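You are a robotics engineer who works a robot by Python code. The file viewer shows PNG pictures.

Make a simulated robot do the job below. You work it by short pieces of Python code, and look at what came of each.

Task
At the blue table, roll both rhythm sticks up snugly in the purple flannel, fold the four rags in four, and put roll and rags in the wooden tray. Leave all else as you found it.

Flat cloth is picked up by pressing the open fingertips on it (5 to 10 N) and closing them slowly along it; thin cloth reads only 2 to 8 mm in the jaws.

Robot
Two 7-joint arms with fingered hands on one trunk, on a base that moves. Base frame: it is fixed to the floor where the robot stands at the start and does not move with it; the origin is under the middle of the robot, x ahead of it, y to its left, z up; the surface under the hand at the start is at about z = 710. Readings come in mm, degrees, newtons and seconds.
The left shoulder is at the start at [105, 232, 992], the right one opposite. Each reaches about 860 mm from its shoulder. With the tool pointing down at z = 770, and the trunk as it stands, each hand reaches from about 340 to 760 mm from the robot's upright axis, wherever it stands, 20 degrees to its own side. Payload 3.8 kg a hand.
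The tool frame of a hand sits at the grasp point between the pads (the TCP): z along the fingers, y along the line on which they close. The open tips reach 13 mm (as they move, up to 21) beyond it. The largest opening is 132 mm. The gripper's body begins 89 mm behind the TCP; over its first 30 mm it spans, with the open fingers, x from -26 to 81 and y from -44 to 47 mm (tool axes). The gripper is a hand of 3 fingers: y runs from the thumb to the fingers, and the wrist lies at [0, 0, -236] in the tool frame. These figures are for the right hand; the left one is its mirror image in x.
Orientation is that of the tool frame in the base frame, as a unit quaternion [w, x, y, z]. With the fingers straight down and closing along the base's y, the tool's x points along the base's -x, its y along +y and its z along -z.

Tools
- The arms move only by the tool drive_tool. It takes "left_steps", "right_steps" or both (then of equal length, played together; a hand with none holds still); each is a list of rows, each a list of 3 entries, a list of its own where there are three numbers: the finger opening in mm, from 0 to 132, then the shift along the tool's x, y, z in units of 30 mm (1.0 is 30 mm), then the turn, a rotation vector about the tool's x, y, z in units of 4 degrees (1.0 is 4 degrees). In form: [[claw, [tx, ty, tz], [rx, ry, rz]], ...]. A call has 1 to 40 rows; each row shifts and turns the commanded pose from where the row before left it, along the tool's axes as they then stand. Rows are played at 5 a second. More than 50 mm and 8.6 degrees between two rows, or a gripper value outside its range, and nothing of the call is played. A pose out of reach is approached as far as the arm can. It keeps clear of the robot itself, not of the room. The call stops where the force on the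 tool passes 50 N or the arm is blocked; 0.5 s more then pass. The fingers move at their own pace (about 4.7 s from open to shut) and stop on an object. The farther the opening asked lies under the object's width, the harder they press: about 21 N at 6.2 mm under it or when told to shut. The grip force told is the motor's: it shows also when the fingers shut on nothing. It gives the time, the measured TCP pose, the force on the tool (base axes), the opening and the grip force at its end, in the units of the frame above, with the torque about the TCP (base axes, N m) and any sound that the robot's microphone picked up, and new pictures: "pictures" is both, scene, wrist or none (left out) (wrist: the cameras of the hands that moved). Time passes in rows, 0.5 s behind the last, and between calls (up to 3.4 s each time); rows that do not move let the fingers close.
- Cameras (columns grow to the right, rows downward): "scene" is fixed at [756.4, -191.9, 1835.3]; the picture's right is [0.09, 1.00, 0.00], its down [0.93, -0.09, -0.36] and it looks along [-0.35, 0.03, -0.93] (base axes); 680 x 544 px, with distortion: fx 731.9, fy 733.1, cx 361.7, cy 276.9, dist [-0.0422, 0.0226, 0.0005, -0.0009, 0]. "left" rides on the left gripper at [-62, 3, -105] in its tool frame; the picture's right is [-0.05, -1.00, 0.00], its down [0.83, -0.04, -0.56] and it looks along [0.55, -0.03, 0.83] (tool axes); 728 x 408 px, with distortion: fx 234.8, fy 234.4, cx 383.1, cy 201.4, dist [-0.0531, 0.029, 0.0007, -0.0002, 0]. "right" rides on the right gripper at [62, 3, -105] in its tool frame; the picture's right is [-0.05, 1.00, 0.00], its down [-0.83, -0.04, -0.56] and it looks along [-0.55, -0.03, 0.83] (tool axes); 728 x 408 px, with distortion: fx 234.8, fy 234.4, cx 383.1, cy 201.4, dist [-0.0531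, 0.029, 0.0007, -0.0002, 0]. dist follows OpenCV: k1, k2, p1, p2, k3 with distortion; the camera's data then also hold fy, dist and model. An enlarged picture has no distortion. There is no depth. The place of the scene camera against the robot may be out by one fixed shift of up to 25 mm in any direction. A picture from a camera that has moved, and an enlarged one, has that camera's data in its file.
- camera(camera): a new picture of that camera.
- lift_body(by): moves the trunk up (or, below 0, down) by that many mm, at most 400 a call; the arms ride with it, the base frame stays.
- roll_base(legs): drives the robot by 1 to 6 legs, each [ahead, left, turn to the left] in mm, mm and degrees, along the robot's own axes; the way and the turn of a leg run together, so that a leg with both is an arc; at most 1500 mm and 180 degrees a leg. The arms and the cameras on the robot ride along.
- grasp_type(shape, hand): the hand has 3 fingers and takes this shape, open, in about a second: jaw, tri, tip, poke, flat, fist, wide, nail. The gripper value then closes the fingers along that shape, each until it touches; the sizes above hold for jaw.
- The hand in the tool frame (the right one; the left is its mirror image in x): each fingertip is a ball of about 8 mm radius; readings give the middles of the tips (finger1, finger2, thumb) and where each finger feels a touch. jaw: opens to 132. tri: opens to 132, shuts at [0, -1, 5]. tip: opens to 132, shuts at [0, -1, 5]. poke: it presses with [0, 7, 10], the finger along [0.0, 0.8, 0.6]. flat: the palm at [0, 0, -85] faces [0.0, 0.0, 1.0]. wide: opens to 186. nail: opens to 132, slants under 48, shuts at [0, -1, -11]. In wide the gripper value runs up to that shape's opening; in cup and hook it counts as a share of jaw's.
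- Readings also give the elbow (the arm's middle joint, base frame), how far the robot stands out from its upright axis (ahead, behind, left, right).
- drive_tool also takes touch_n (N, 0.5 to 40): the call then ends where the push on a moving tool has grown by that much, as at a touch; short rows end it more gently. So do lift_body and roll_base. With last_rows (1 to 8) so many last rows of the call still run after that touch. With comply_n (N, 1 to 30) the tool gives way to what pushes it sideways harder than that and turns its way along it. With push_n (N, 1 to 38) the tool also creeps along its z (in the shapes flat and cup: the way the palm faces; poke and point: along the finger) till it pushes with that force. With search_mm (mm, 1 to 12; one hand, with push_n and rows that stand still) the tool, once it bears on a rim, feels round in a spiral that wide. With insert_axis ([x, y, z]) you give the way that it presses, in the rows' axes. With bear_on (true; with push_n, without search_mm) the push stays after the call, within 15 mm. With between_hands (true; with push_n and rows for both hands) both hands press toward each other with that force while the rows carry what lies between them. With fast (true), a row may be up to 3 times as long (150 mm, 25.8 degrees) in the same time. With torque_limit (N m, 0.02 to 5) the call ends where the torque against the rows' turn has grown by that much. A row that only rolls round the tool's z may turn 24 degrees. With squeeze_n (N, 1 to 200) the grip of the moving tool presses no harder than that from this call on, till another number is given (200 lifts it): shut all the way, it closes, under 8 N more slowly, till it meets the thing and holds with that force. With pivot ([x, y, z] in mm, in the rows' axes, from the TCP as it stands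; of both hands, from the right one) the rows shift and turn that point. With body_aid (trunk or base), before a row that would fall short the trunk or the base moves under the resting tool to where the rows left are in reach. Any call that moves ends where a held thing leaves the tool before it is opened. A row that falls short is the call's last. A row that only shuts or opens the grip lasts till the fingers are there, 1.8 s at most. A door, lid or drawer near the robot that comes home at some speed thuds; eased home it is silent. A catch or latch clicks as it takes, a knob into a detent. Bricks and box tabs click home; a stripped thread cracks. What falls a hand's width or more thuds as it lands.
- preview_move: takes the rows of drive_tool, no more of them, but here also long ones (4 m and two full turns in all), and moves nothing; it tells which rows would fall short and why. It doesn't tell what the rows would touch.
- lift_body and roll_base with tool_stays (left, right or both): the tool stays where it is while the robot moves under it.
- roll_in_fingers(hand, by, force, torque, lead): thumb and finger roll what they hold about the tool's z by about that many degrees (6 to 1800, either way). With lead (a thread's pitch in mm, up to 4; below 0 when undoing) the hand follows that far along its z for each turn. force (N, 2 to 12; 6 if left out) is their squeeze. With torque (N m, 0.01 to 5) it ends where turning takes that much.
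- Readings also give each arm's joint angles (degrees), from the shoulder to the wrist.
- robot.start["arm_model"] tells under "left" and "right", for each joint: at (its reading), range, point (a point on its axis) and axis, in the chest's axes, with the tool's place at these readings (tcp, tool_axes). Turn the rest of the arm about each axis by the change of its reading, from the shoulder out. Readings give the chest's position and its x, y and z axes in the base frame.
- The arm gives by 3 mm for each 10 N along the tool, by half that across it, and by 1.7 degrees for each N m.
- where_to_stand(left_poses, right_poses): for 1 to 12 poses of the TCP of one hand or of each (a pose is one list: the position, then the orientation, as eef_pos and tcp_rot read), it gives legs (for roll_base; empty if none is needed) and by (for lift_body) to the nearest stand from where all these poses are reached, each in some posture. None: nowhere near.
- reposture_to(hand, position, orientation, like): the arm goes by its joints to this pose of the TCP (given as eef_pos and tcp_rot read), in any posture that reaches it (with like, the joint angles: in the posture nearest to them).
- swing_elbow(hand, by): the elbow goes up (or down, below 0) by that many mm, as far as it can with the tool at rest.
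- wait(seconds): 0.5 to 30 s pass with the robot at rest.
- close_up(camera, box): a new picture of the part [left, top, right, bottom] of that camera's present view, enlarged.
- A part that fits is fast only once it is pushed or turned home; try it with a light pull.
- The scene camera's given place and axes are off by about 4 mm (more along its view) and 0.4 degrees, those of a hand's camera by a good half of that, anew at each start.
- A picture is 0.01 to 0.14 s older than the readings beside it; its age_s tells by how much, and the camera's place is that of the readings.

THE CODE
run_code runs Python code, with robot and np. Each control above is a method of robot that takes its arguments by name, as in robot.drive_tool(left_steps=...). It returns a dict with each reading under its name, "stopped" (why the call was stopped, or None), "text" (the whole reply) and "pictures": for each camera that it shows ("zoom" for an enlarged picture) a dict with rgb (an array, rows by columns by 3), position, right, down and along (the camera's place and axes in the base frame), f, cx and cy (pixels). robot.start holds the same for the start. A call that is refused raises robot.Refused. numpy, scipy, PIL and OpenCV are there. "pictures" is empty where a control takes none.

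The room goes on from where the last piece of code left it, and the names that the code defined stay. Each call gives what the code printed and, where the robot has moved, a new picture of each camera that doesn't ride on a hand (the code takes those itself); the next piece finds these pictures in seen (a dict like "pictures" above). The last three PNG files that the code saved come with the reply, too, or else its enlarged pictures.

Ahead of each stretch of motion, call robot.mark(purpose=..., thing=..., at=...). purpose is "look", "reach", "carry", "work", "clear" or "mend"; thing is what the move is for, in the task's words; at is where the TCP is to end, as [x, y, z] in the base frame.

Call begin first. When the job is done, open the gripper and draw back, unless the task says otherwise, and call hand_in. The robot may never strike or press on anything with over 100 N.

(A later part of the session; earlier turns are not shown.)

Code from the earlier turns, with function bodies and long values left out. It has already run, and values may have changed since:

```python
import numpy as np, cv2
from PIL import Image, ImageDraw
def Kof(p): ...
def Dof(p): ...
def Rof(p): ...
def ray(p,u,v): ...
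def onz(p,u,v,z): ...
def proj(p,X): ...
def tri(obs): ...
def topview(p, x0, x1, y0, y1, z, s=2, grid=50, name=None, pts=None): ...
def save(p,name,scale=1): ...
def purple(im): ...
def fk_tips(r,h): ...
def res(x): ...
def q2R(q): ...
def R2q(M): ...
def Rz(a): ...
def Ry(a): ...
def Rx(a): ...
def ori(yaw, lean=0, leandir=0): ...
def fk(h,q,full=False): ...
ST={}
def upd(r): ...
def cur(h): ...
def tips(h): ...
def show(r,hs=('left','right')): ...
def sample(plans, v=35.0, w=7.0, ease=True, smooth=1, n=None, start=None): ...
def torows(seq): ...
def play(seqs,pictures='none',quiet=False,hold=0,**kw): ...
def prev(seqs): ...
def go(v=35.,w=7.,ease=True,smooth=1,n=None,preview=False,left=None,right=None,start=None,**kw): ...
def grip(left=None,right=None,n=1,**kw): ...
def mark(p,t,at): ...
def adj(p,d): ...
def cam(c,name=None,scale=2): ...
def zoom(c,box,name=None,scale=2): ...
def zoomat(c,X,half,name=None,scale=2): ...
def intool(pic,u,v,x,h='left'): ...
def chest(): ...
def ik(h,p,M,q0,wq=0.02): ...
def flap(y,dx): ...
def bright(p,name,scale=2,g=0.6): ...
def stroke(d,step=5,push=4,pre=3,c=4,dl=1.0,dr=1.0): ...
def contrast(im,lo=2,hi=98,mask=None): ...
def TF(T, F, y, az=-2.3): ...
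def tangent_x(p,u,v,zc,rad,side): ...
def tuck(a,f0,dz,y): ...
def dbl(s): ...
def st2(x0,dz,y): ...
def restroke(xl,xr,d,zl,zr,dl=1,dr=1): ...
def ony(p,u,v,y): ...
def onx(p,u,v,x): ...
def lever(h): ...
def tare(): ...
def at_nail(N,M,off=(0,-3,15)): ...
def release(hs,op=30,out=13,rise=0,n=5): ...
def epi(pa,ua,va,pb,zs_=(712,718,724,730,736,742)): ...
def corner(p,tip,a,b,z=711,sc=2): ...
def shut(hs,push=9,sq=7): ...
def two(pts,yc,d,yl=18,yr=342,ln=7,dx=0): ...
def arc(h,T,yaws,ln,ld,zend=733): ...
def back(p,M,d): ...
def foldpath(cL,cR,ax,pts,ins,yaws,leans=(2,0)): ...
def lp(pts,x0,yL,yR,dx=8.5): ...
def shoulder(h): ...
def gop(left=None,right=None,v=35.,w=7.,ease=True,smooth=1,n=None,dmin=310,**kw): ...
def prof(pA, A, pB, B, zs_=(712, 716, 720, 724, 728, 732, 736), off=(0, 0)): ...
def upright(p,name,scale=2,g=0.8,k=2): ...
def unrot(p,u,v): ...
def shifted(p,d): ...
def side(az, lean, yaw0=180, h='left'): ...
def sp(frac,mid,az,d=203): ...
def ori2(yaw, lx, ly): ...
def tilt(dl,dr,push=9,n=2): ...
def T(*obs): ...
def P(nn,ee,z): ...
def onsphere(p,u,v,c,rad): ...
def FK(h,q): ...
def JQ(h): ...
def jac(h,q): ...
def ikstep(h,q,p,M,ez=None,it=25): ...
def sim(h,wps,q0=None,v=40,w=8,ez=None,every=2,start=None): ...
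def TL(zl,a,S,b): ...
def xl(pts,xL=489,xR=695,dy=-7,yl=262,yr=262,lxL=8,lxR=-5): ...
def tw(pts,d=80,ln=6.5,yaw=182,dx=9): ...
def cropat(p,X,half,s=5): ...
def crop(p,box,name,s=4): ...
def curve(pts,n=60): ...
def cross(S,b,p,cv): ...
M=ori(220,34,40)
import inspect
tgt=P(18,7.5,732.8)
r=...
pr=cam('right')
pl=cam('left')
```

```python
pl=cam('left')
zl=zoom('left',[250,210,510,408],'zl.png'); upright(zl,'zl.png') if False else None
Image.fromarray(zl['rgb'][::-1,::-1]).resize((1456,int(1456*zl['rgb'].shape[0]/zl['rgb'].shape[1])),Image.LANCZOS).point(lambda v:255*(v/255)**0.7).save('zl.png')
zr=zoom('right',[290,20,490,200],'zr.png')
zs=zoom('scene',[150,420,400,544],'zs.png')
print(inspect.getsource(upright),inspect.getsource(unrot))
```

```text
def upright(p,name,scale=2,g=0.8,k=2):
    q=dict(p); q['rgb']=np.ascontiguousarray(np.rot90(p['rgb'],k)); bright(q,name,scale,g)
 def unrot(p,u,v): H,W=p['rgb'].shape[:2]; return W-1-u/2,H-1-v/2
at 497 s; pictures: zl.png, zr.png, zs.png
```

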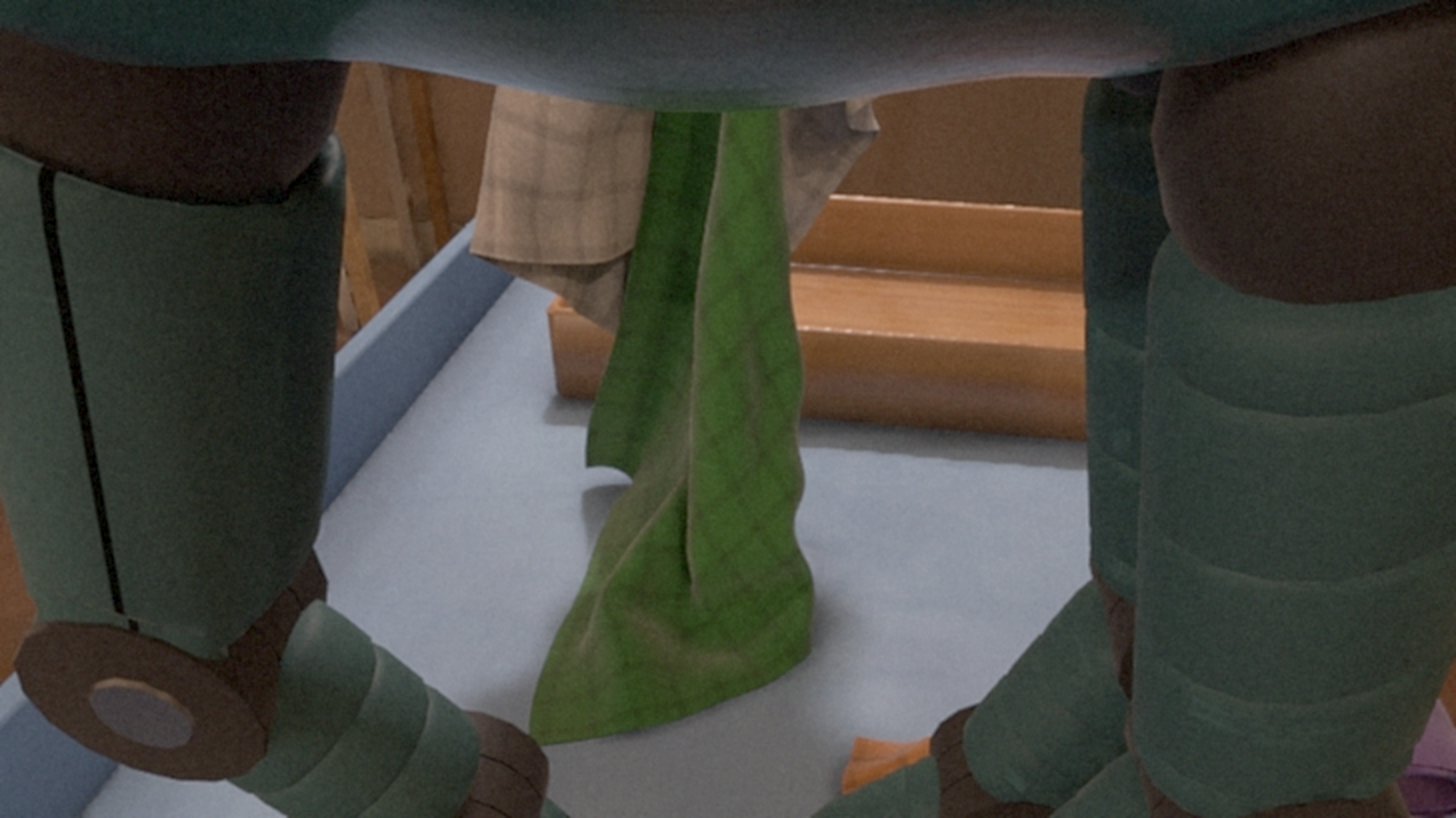

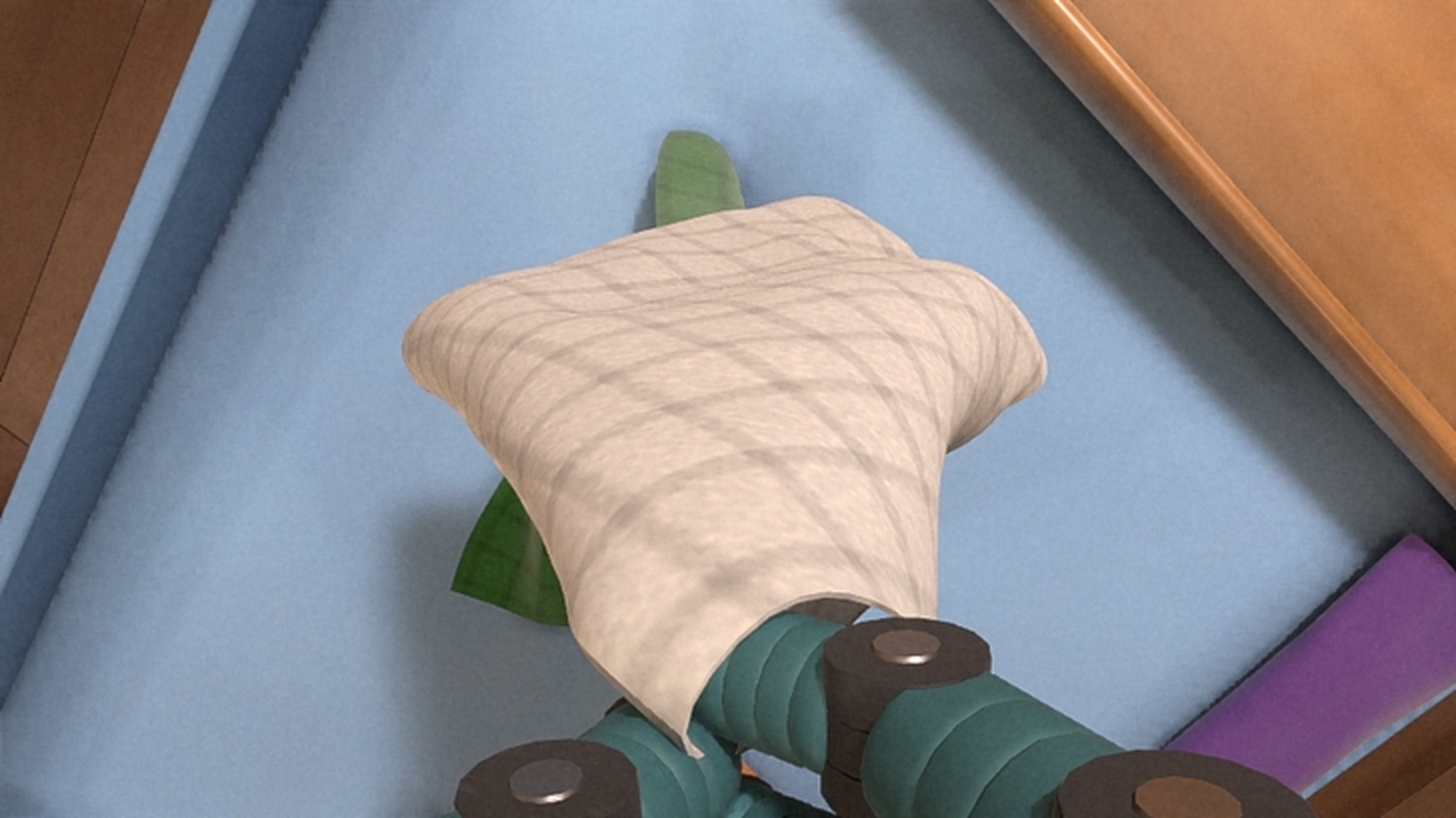

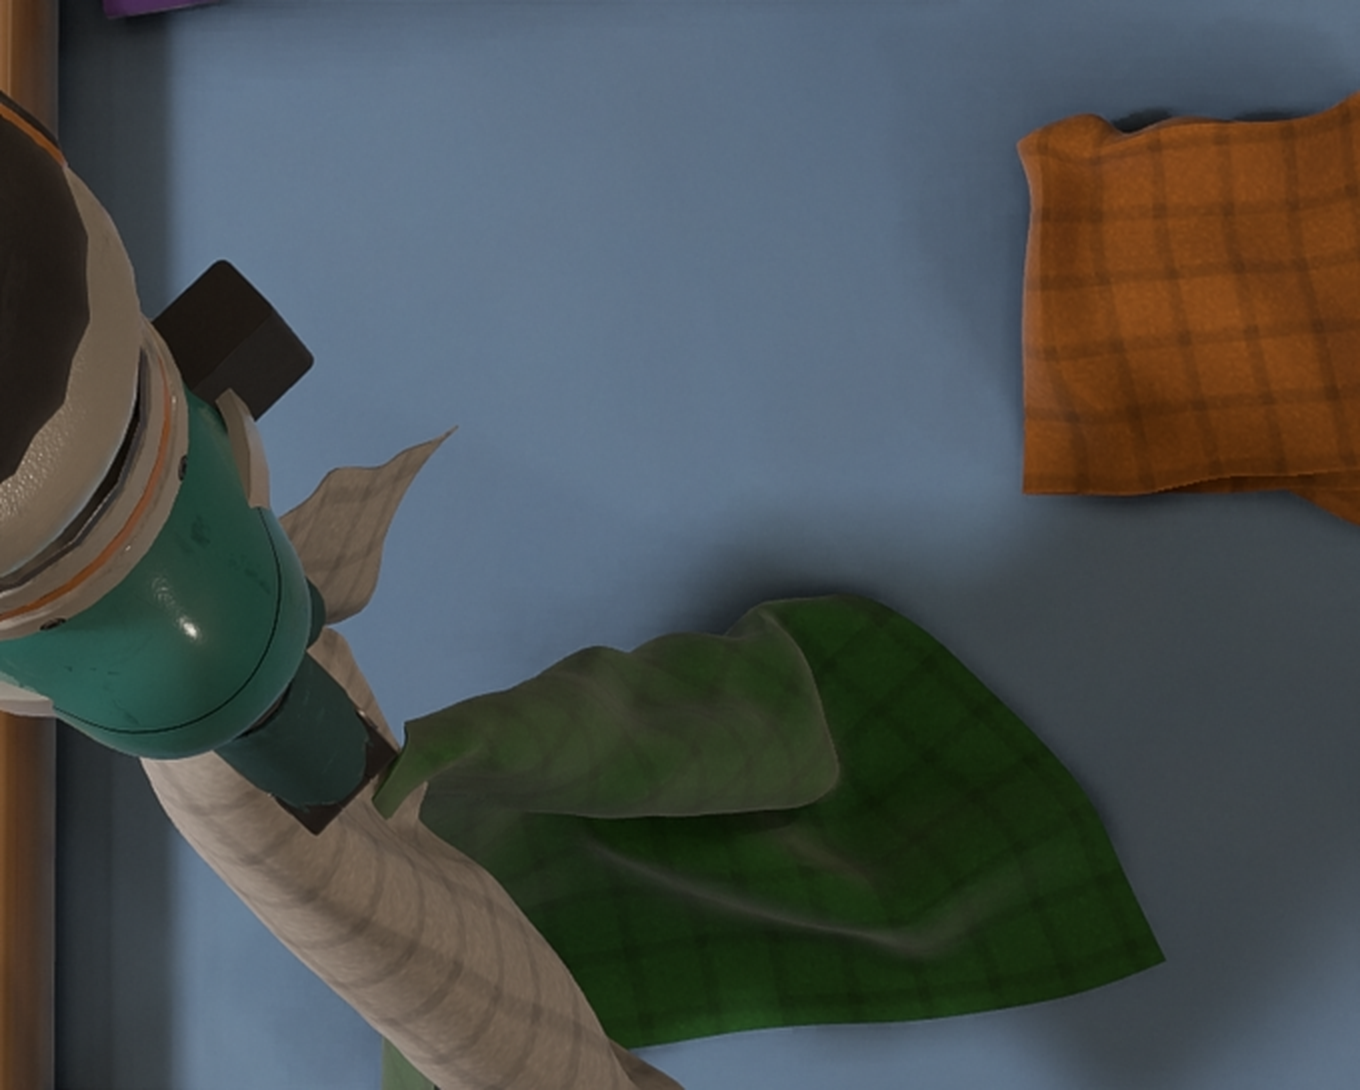

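```python
for uv in [(382,815),(405,720),(458,428),(835,790),(1165,960),(850,598)]:
    print(uv,[onz(zs,uv[0]/2,uv[1]/2,z).round().tolist() for z in (712,760,820,860,900,940)])
Hh,Ww=zl['rgb'].shape[:2]; print(Hh,Ww)
def zlray(u,v): return unrot(zl,u,v)
print('white tip',TL(zl,(878,130),zs,(458,428)))
print('green low corner',TL(zl,(535,742),zs,(1165,960)))
for uv in [(720,112),(655,112),(778,112),(472,255),(590,465)]:
    o,d=ray(zl,*unrot(zl,*uv)); print(uv,[(o+d*(y-o[1])/d[1]).round().tolist() for y in (-300,-340,-380)])
```

```text
(382, 815) [[678.0, -401.0, 712.0], [681.0, -392.0, 760.0], [685.0, -381.0, 820.0], [687.0, -374.0, 860.0], [690.0, -367.0, 900.0], [692.0, -359.0, 940.0]]
(405, 720) [[654.0, -394.0, 712.0], [658.0, -386.0, 760.0], [663.0, -375.0, 820.0], [666.0, -368.0, 860.0], [670.0, -361.0, 900.0], [673.0, -353.0, 940.0]]
(458, 428) [[578.0, -377.0, 712.0], [585.0, -369.0, 760.0], [594.0, -359.0, 820.0], [600.0, -353.0, 860.0], [606.0, -346.0, 900.0], [612.0, -339.0, 940.0]]
(835, 790) [[684.0, -279.0, 712.0], [687.0, -275.0, 760.0], [690.0, -271.0, 820.0], [693.0, -268.0, 860.0], [695.0, -265.0, 900.0], [697.0, -262.0, 940.0]]
(1165, 960) [[736.0, -195.0, 712.0], [737.0, -195.0, 760.0], [738.0, -195.0, 820.0], [738.0, -195.0, 860.0], [738.0, -195.0, 900.0], [739.0, -195.0, 940.0]]
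(850, 598) [[635.0, -271.0, 712.0], [640.0, -268.0, 760.0], [646.0, -264.0, 820.0], [650.0, -261.0, 860.0], [654.0, -258.0, 900.0], [658.0, -255.0, 940.0]]
409 728
white tip (array([ 616.5, -348.2,  882.4]), [13.0, 13.0])
green low corner (array([ 734.9, -195.5,  714.2]), [1.7, 1.7])
(720, 112) [[679.0, -300.0, 893.0], [684.0, -340.0, 884.0], [689.0, -380.0, 876.0]]
(655, 112) [[700.0, -300.0, 892.0], [707.0, -340.0, 883.0], [714.0, -380.0, 875.0]]
(778, 112) [[661.0, -300.0, 893.0], [664.0, -340.0, 885.0], [667.0, -380.0, 877.0]]
(472, 255) [[767.0, -300.0, 848.0], [781.0, -340.0, 835.0], [796.0, -380.0, 822.0]]
(590, 465) [[730.0, -300.0, 774.0], [741.0, -340.0, 753.0], [751.0, -380.0, 731.0]]
at 497 s; pictures: none, as the robot has not moved
```

```python
qg=np.array([123,57,-100,124,-17,-42,24.])
tp=np.array([625,-235,925.]); TM=side(298,78)
q=qg.copy()
for _ in range(6): q,el=ikstep('left',q,tp,TM)
print(q.round(),el.round())
q0=JQ('left')
for f in np.linspace(0,1,11):
    o=FK('left',q0*(1-f)+q*f); print(round(f,1),o[0].round(),o[1][:,2].round(2),np.round(o[2]) if len(o)>2 else '')
```

```text
[ 131.   81. -101.  135.  -16.  -19.   24.] [ 439.  242. 1070.]
0.0 [640. -10. 870.] [-0.   -0.12 -0.99] [[ 197.  -49.  972.]
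 [ 228.   10.  991.]
 [ 284.   83. 1019.]
 [ 437.  237. 1087.]
 [ 518.  179. 1099.]
 [ 641.   19. 1104.]
 [ 641.   12. 1050.]]
0.1 [681.  -4. 858.] [ 0.21 -0.06 -0.98] [[ 197.  -49.  972.]
 [ 228.   10.  991.]
 [ 284.   84. 1019.]
 [ 438.  237. 1085.]
 [ 516.  176. 1092.]
 [ 632.   10. 1089.]
 [ 644.    7. 1036.]]
0.2 [718.  -4. 858.] [ 0.41 -0.03 -0.91] [[ 1.970e+02 -4.900e+01  9.720e+02]
 [ 2.280e+02  1.000e+01  9.910e+02]
 [ 2.840e+02  8.400e+01  1.018e+03]
 [ 4.380e+02  2.380e+02  1.083e+03]
 [ 5.140e+02  1.730e+02  1.086e+03]
 [ 6.230e+02  3.000e+00  1.074e+03]
 [ 6.450e+02  1.000e+00  1.024e+03]]
0.3 [749. -14. 867.] [ 0.58 -0.04 -0.81] [[ 197.  -49.  972.]
 [ 228.   10.  991.]
 [ 284.   84. 1018.]
 [ 438.  238. 1082.]
 [ 511.  170. 1080.]
 [ 612.   -4. 1060.]
 [ 644.   -6. 1015.]]
0.4 [770. -34. 883.] [ 0.72 -0.1  -0.69] [[ 197.  -49.  972.]
 [ 228.   10.  991.]
 [ 284.   84. 1018.]
 [ 438.  239. 1080.]
 [ 508.  167. 1074.]
 [ 601.  -10. 1046.]
 [ 640.  -16. 1008.]]
0.5 [779. -62. 900.] [ 0.81 -0.2  -0.56] [[ 197.  -49.  972.]
 [ 228.   10.  990.]
 [ 284.   84. 1017.]
 [ 439.  239. 1078.]
 [ 505.  165. 1068.]
 [ 588.  -16. 1032.]
 [ 633.  -26. 1001.]]
0.6 [774. -98. 917.] [ 0.84 -0.33 -0.43] [[ 197.  -49.  972.]
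 [ 228.   10.  990.]
 [ 284.   84. 1017.]
 [ 439.  240. 1077.]
 [ 501.  163. 1062.]
 [ 575.  -20. 1019.]
 [ 621.  -38.  995.]]
0.7 [ 754. -137.  929.] [ 0.82 -0.48 -0.33] [[ 197.  -49.  972.]
 [ 228.   10.  990.]
 [ 284.   84. 1017.]
 [ 439.  240. 1075.]
 [ 497.  161. 1056.]
 [ 561.  -24. 1006.]
 [ 606.  -50.  988.]]
0.8 [ 721. -175.  936.] [ 0.74 -0.63 -0.25] [[ 197.  -49.  972.]
 [ 228.   10.  990.]
 [ 284.   84. 1016.]
 [ 439.  241. 1073.]
 [ 493.  160. 1051.]
 [ 547.  -27.  995.]
 [ 588.  -61.  981.]]
0.9 [ 677. -209.  934.] [ 0.61 -0.76 -0.21] [[ 197.  -49.  972.]
 [ 228.   10.  990.]
 [ 284.   84. 1016.]
 [ 439.  241. 1072.]
 [ 489.  159. 1045.]
 [ 532.  -29.  984.]
 [ 566.  -71.  972.]]
1.0 [ 625. -235.  925.] [ 0.46 -0.86 -0.21] [[ 197.  -49.  972.]
 [ 228.   10.  990.]
 [ 284.   84. 1016.]
 [ 439.  242. 1070.]
 [ 484.  158. 1040.]
 [ 517.  -31.  974.]
 [ 542.  -78.  963.]]
at 497 s; pictures: none, as the robot has not moved
```

```python
tp=np.array([650,-235,935.]); TM=side(292,78)
q=qg.copy()
for _ in range(6): q,el=ikstep('left',q,tp,TM,ez=1040)
print(q.round(),el.round())
mark('mend','green rag',tp)
r=upd(robot.reposture_to(hand='left',position=tp.tolist(),orientation=R2q(TM),like=q.tolist())); show(r,['left']); print(ST['left_elbow'])
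pl=cam('left'); upright(pl,'l_now.png')
zl=zoomat('left',(685,-365,900),130); upright(zl,'zl.png')
zs=zoom('scene',[150,420,400,544],'zs.png')
```

```text
[119.  80. -85. 126.  17.  -3. -12.] [ 443.  247. 1040.]
t 500.3 stopped: None
  left [ 649.5 -235.   935.2] yaw -158.0 z [ 0.37 -0.91 -0.21] F [0.5, -0.6, -0.1] gap 22.6 gf 0.1 q [120, 80, -86, 126, 16, -4, -10]
  | stops so far: 2
[442.0, 247.0, 1042.0]
at 501 s; pictures: scene, l_now.png, zl.png, zs.png
```

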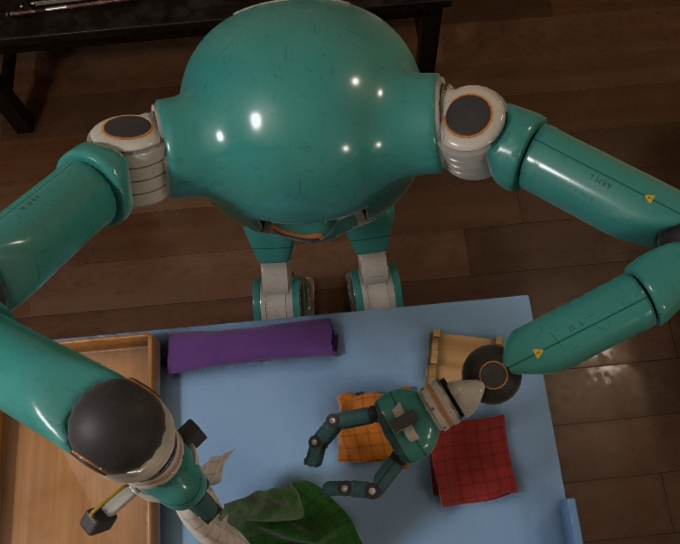

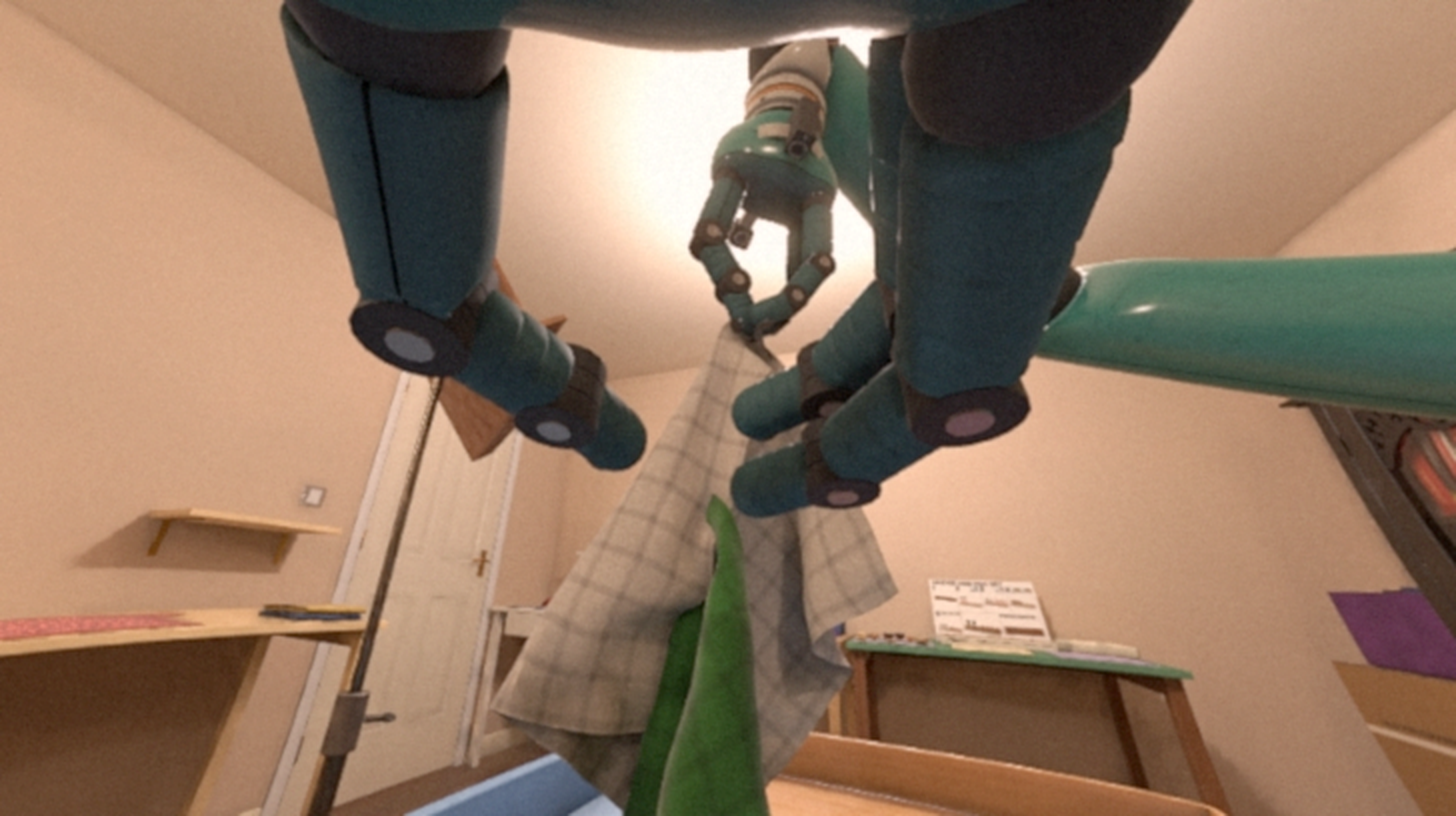

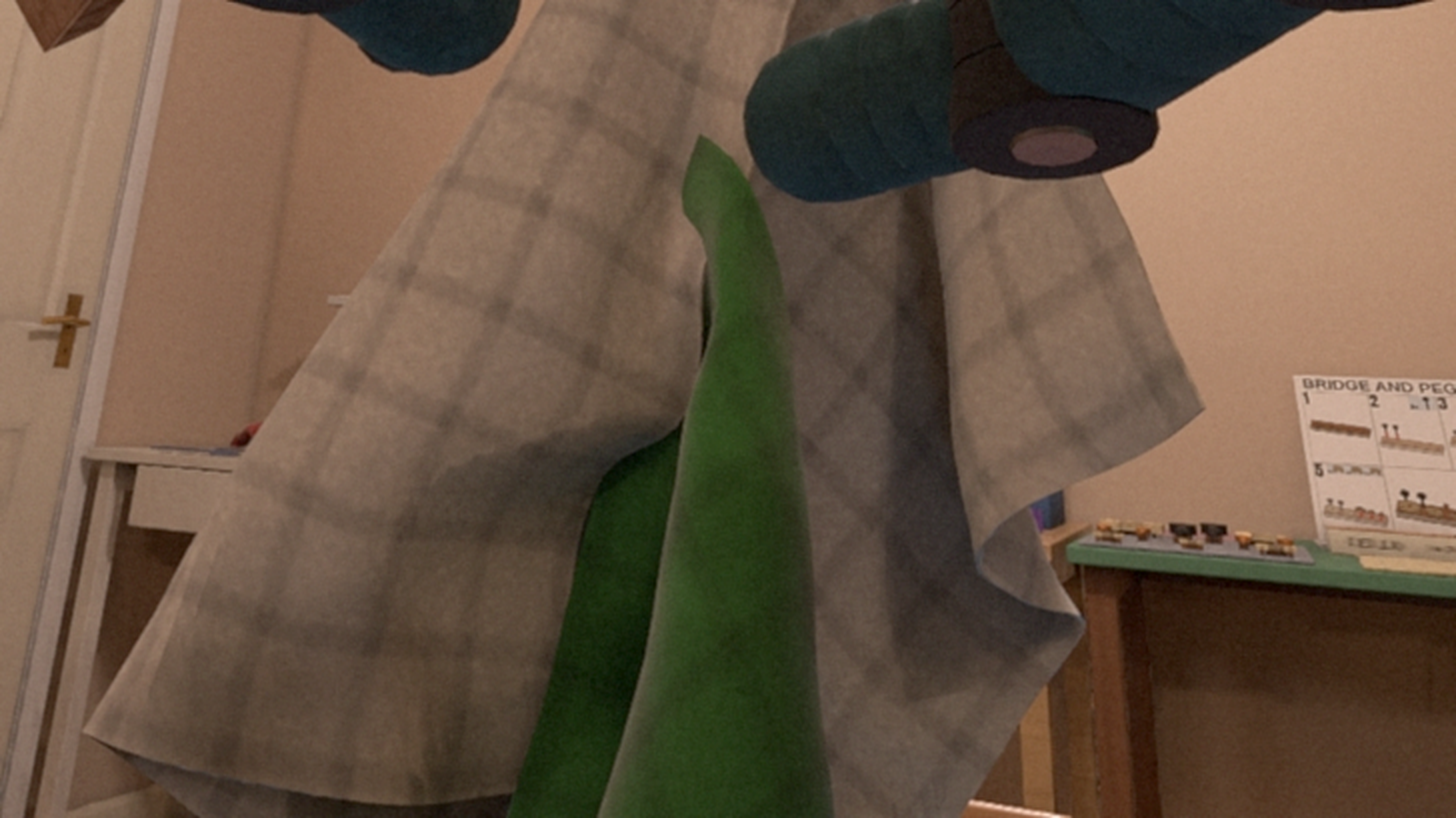

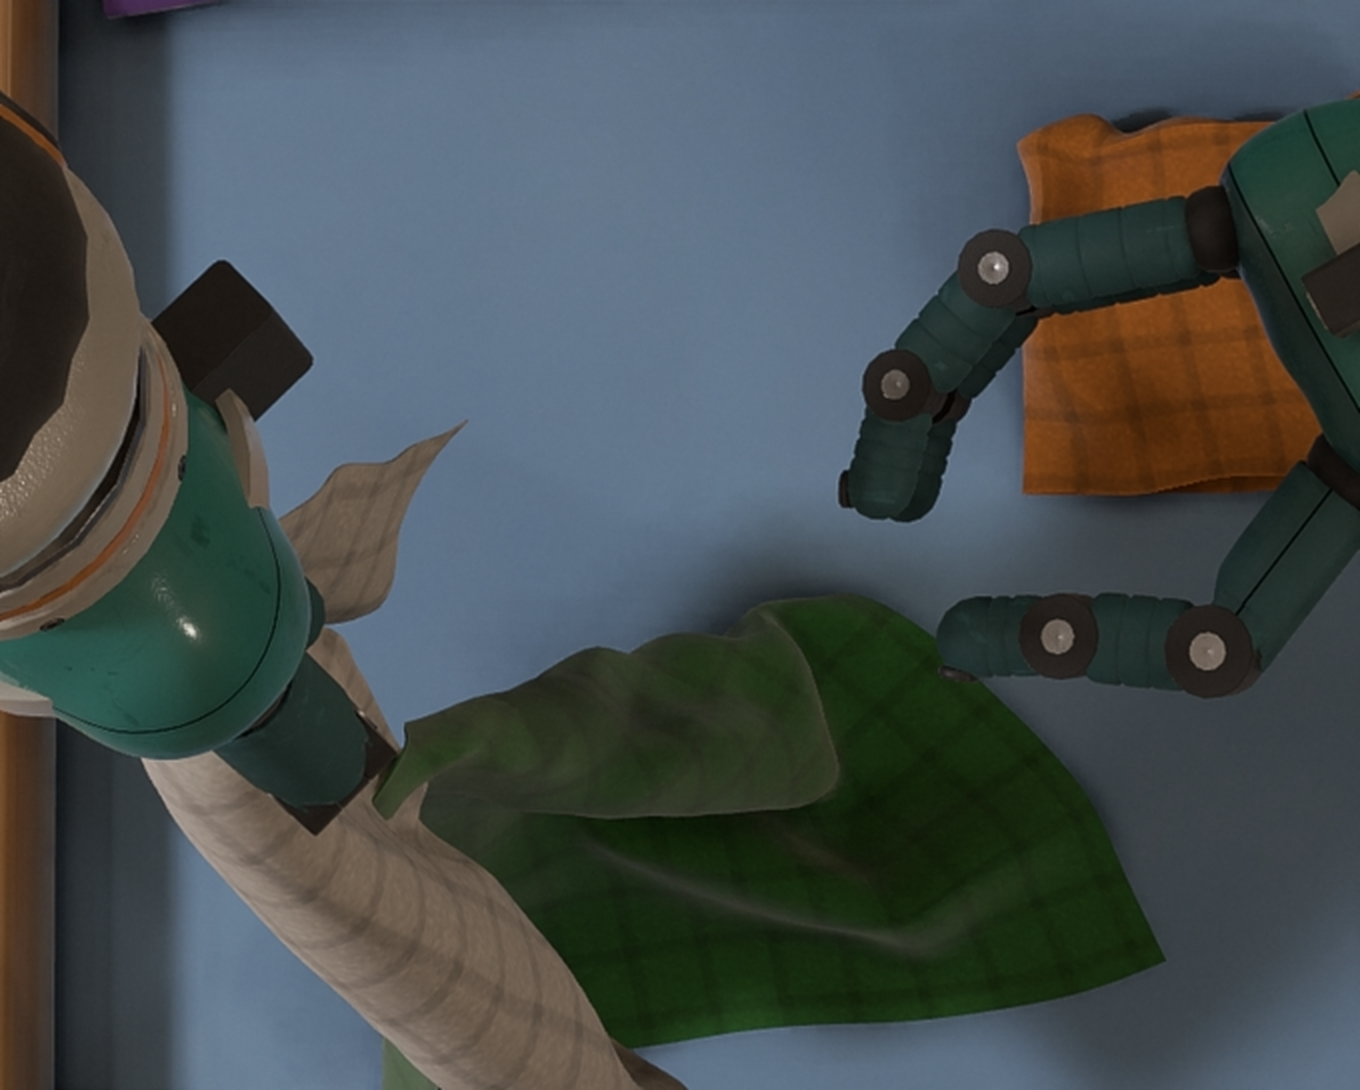

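```python
X,e=TL(zl,(700,137),zs,(382,815)); print('green tip',X,e)
X2,e=TL(zl,(1203,408),zs,(466,421)); print('white corner',X2,e)
Xs,e=TL(zl,(703,300),zs,(422,800)); print('snag?',Xs,e)
z2=zoomat('left',X+[0,0,-35],70); upright(z2,'zl.png',g=0.65)
z3=zoomat('scene',X+[0,0,-20],45); bright(z3,'zs.png',2,0.65)
```

```text
green tip [ 690.8 -358.5  946.6] [1.9, 1.9]
white corner [ 604.5 -343.9  901.4] [0.3, 0.3]
snag? [ 687.2 -355.1  916. ] [1.3, 1.3]
at 501 s; pictures: zl.png, zs.png
```

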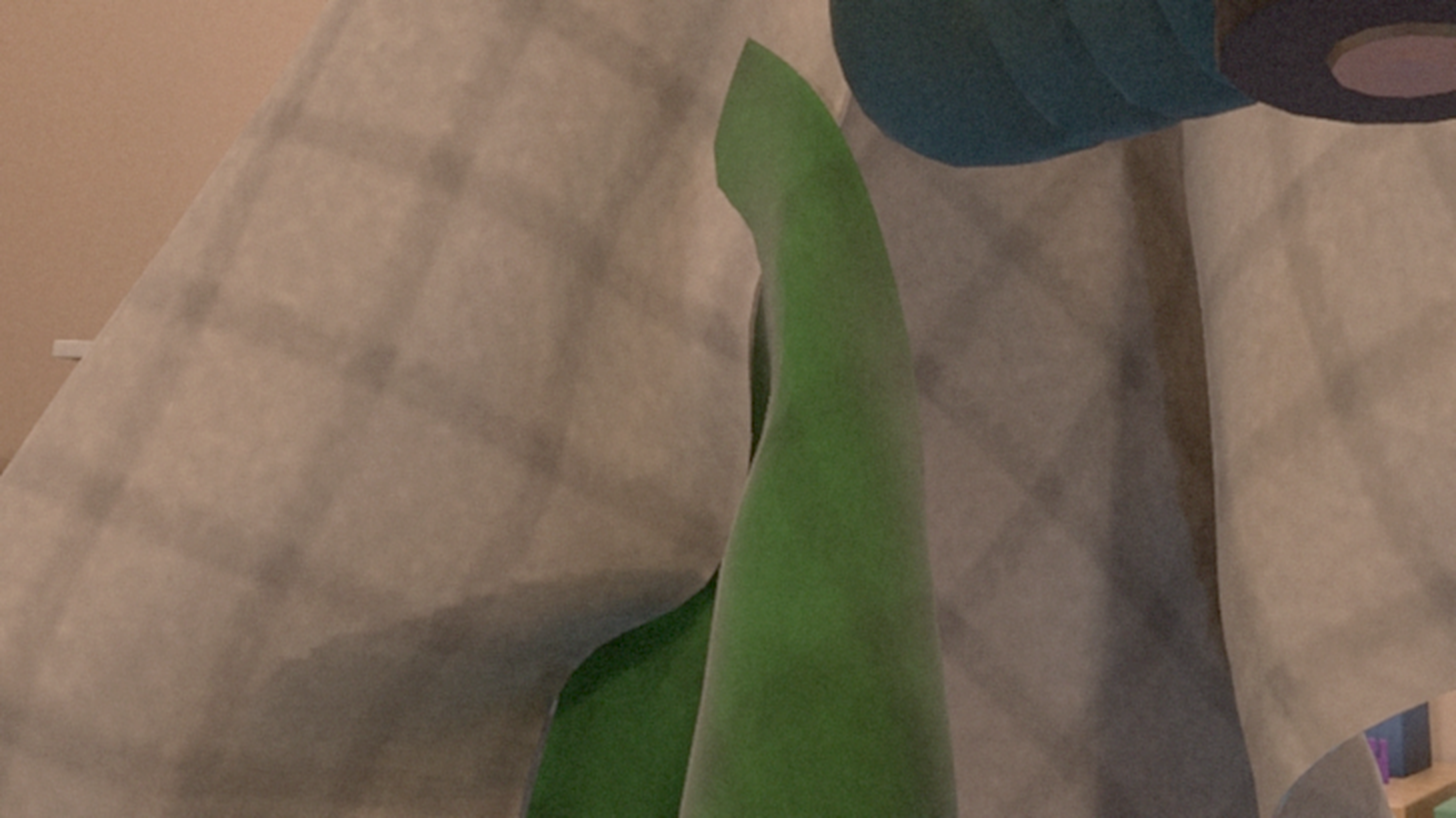

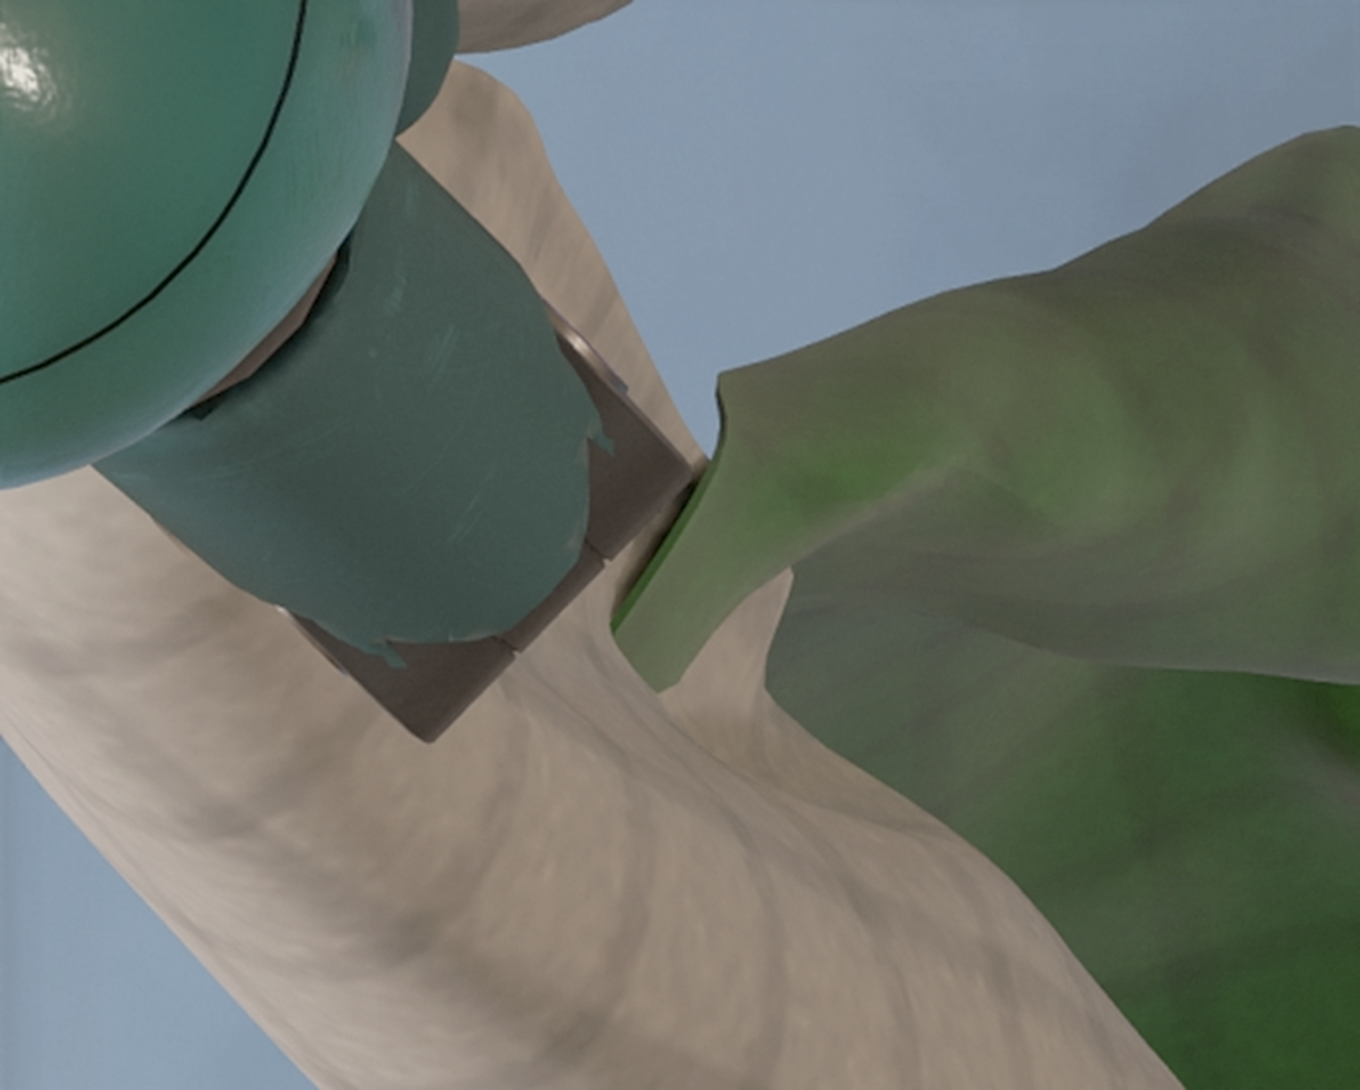

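```python
for uv in [(690,400),(792,400),(668,520),(806,520),(645,650),(818,650),(590,500),(555,650)]:
    o,d=ray(zl,*unrot(zl,*uv)); L=[(o+d*(y-o[1])/d[1]) for y in (-320,-335,-350,-365)]
    print(uv,[(x.round().astype(int).tolist(),(proj(zs,x)[0]*2).round().astype(int).tolist()) for x in L])
sim('left',[((668,-300,885),side(284,78),42),((673,-332,880),side(284,78),42)],every=1)
```

```text
(690, 400) [([675, -320, 899], [586, 724]), ([680, -335, 899], [521, 756]), ([686, -350, 899], [455, 789]), ([691, -365, 899], [389, 822])]
(792, 400) [([659, -320, 899], [582, 652]), ([663, -335, 900], [517, 678]), ([668, -350, 900], [451, 705]), ([672, -365, 900], [386, 732])]
(668, 520) [([678, -320, 882], [596, 741]), ([683, -335, 881], [533, 774]), ([689, -350, 880], [470, 808]), ([695, -365, 879], [406, 842])]
(806, 520) [([657, -320, 884], [591, 648]), ([661, -335, 883], [528, 674]), ([665, -350, 882], [464, 700]), ([669, -365, 881], [401, 726])]
(645, 650) [([680, -320, 865], [607, 758]), ([686, -335, 863], [546, 792]), ([692, -350, 860], [484, 826]), ([698, -365, 858], [423, 860])]
(818, 650) [([655, -320, 868], [600, 646]), ([659, -335, 866], [538, 671]), ([663, -350, 864], [477, 696]), ([667, -365, 861], [416, 722])]
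(590, 500) [([690, -320, 884], [598, 798]), ([697, -335, 883], [535, 836]), ([704, -350, 882], [471, 875]), ([710, -365, 881], [407, 914])]
(555, 650) [([694, -320, 864], [611, 821]), ([701, -335, 861], [550, 860]), ([708, -350, 859], [489, 900]), ([716, -365, 856], [427, 939])]
0 [121  80 -86 126  16  -3 -10] elbow [ 442.  247. 1043.] margin 18 j 4
1 [118  76 -85 122  15  -3 -11] elbow [ 460.  233. 1029.] margin 21 j 4
2 [116  70 -85 117  13   1 -13] elbow [ 482.  210. 1014.] margin 27 j 4
3 [116  64 -85 111  12   3 -13] elbow [ 501.  184. 1001.] margin 32 j 4
4 [115  60 -85 109  12   1 -14] elbow [513. 165. 993.] margin 35 j 4
at 501 s; pictures: none, as the robot has not moved
```

```python
mark('mend','green rag',(671,-331,880))
r=gop(left=[((663,-297,886),side(284,78),42,22),((671,-331,880),side(284,78),42,12)],squeeze_n=6)
zl=zoomat('left',(675,-340,885),90); upright(zl,'zl.png',g=0.65)
zs=zoomat('scene',(675,-335,885),70); bright(zs,'zs.png',2,0.65)
print(ST['left_elbow'])
```

```text
t 502.7 stopped: None
  left [ 671.5 -331.2  880.7] yaw -165.9 z [ 0.24 -0.95 -0.2 ] F [0.2, -0.5, -0.2] gap 42.0 gf 0.3 q [115, 60, -85, 109, 12, 1, -14]
  | left joints allow a turn about the tool's z of: [250.0, -250.0]
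  | stops so far: 2
[512.0, 167.0, 992.0]
at 503 s; pictures: scene, zl.png, zs.png
```

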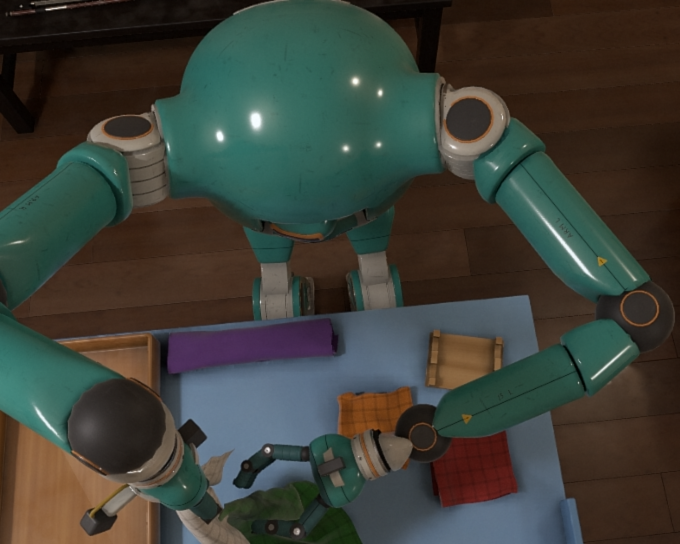

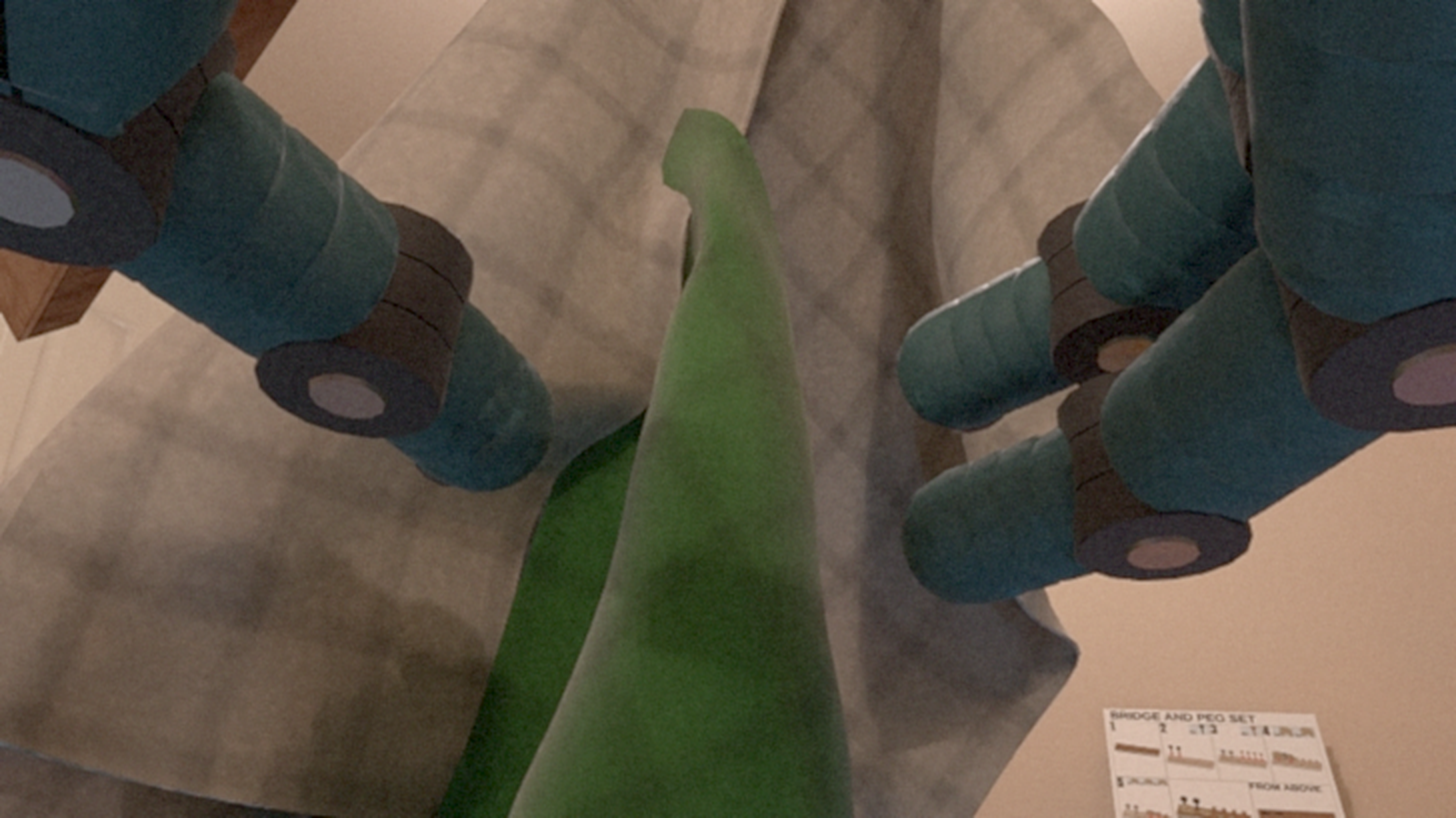

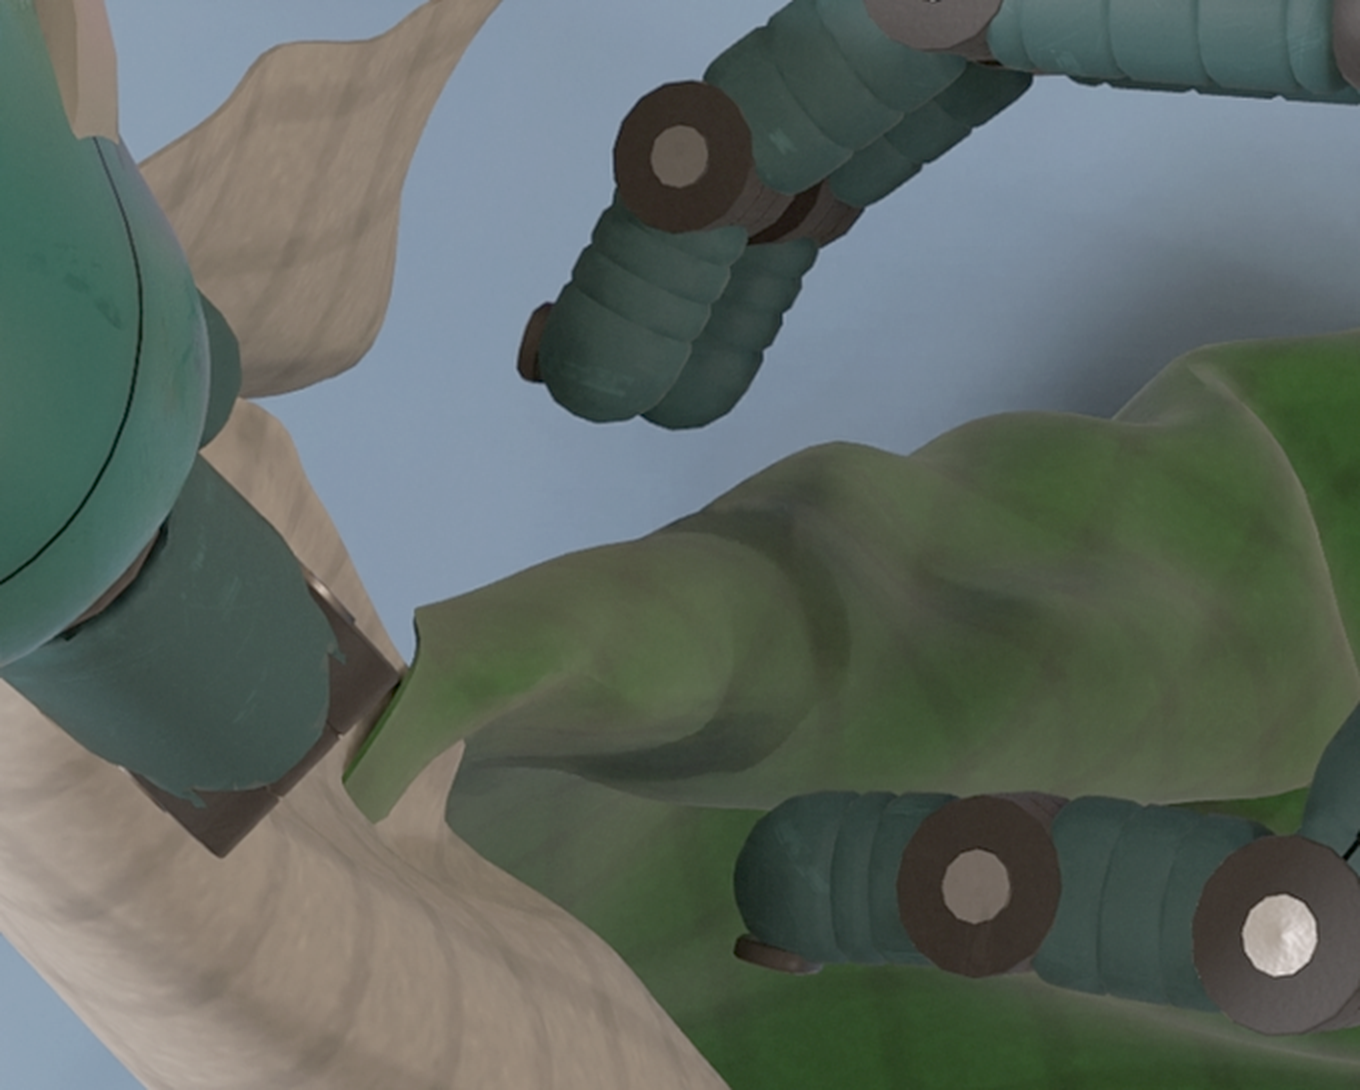

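```python
r=gop(left=[((672,-337,881),side(284,78),20,4)],ease=False,squeeze_n=6)
r=grip(left=0,n=1,squeeze_n=6)
zl=zoomat('left',(675,-340,885),90); upright(zl,'zl.png',g=0.65)
zs=zoomat('scene',(675,-335,885),70); bright(zs,'zs.png',2,0.65)
```

```text
t 503.5 stopped: None
  left [ 672.2 -337.3  880.7] yaw -165.9 z [ 0.24 -0.95 -0.21] F [0.4, -0.4, -0.2] gap 26.4 gf 2.0 q [115, 59, -85, 108, 12, 0, -14]
  | left joints allow a turn about the tool's z of: [330.0, -330.0]
  | stops so far: 2
t 505.2 stopped: None
  left [ 672.1 -337.1  880.6] yaw -165.9 z [ 0.24 -0.95 -0.21] F [0.5, -0.3, -0.2] gap 0.0 gf 6.0 q [115, 59, -85, 108, 12, 0, -14]
  | left_mean force: [0.42, -0.38, -0.2]
  | right_mean force: [-0.05, -0.39, -0.05]
  | left joints allow a turn about the tool's z of: [330.0, -330.0]
  | stops so far: 2
at 506 s; pictures: scene, zl.png, zs.png
```

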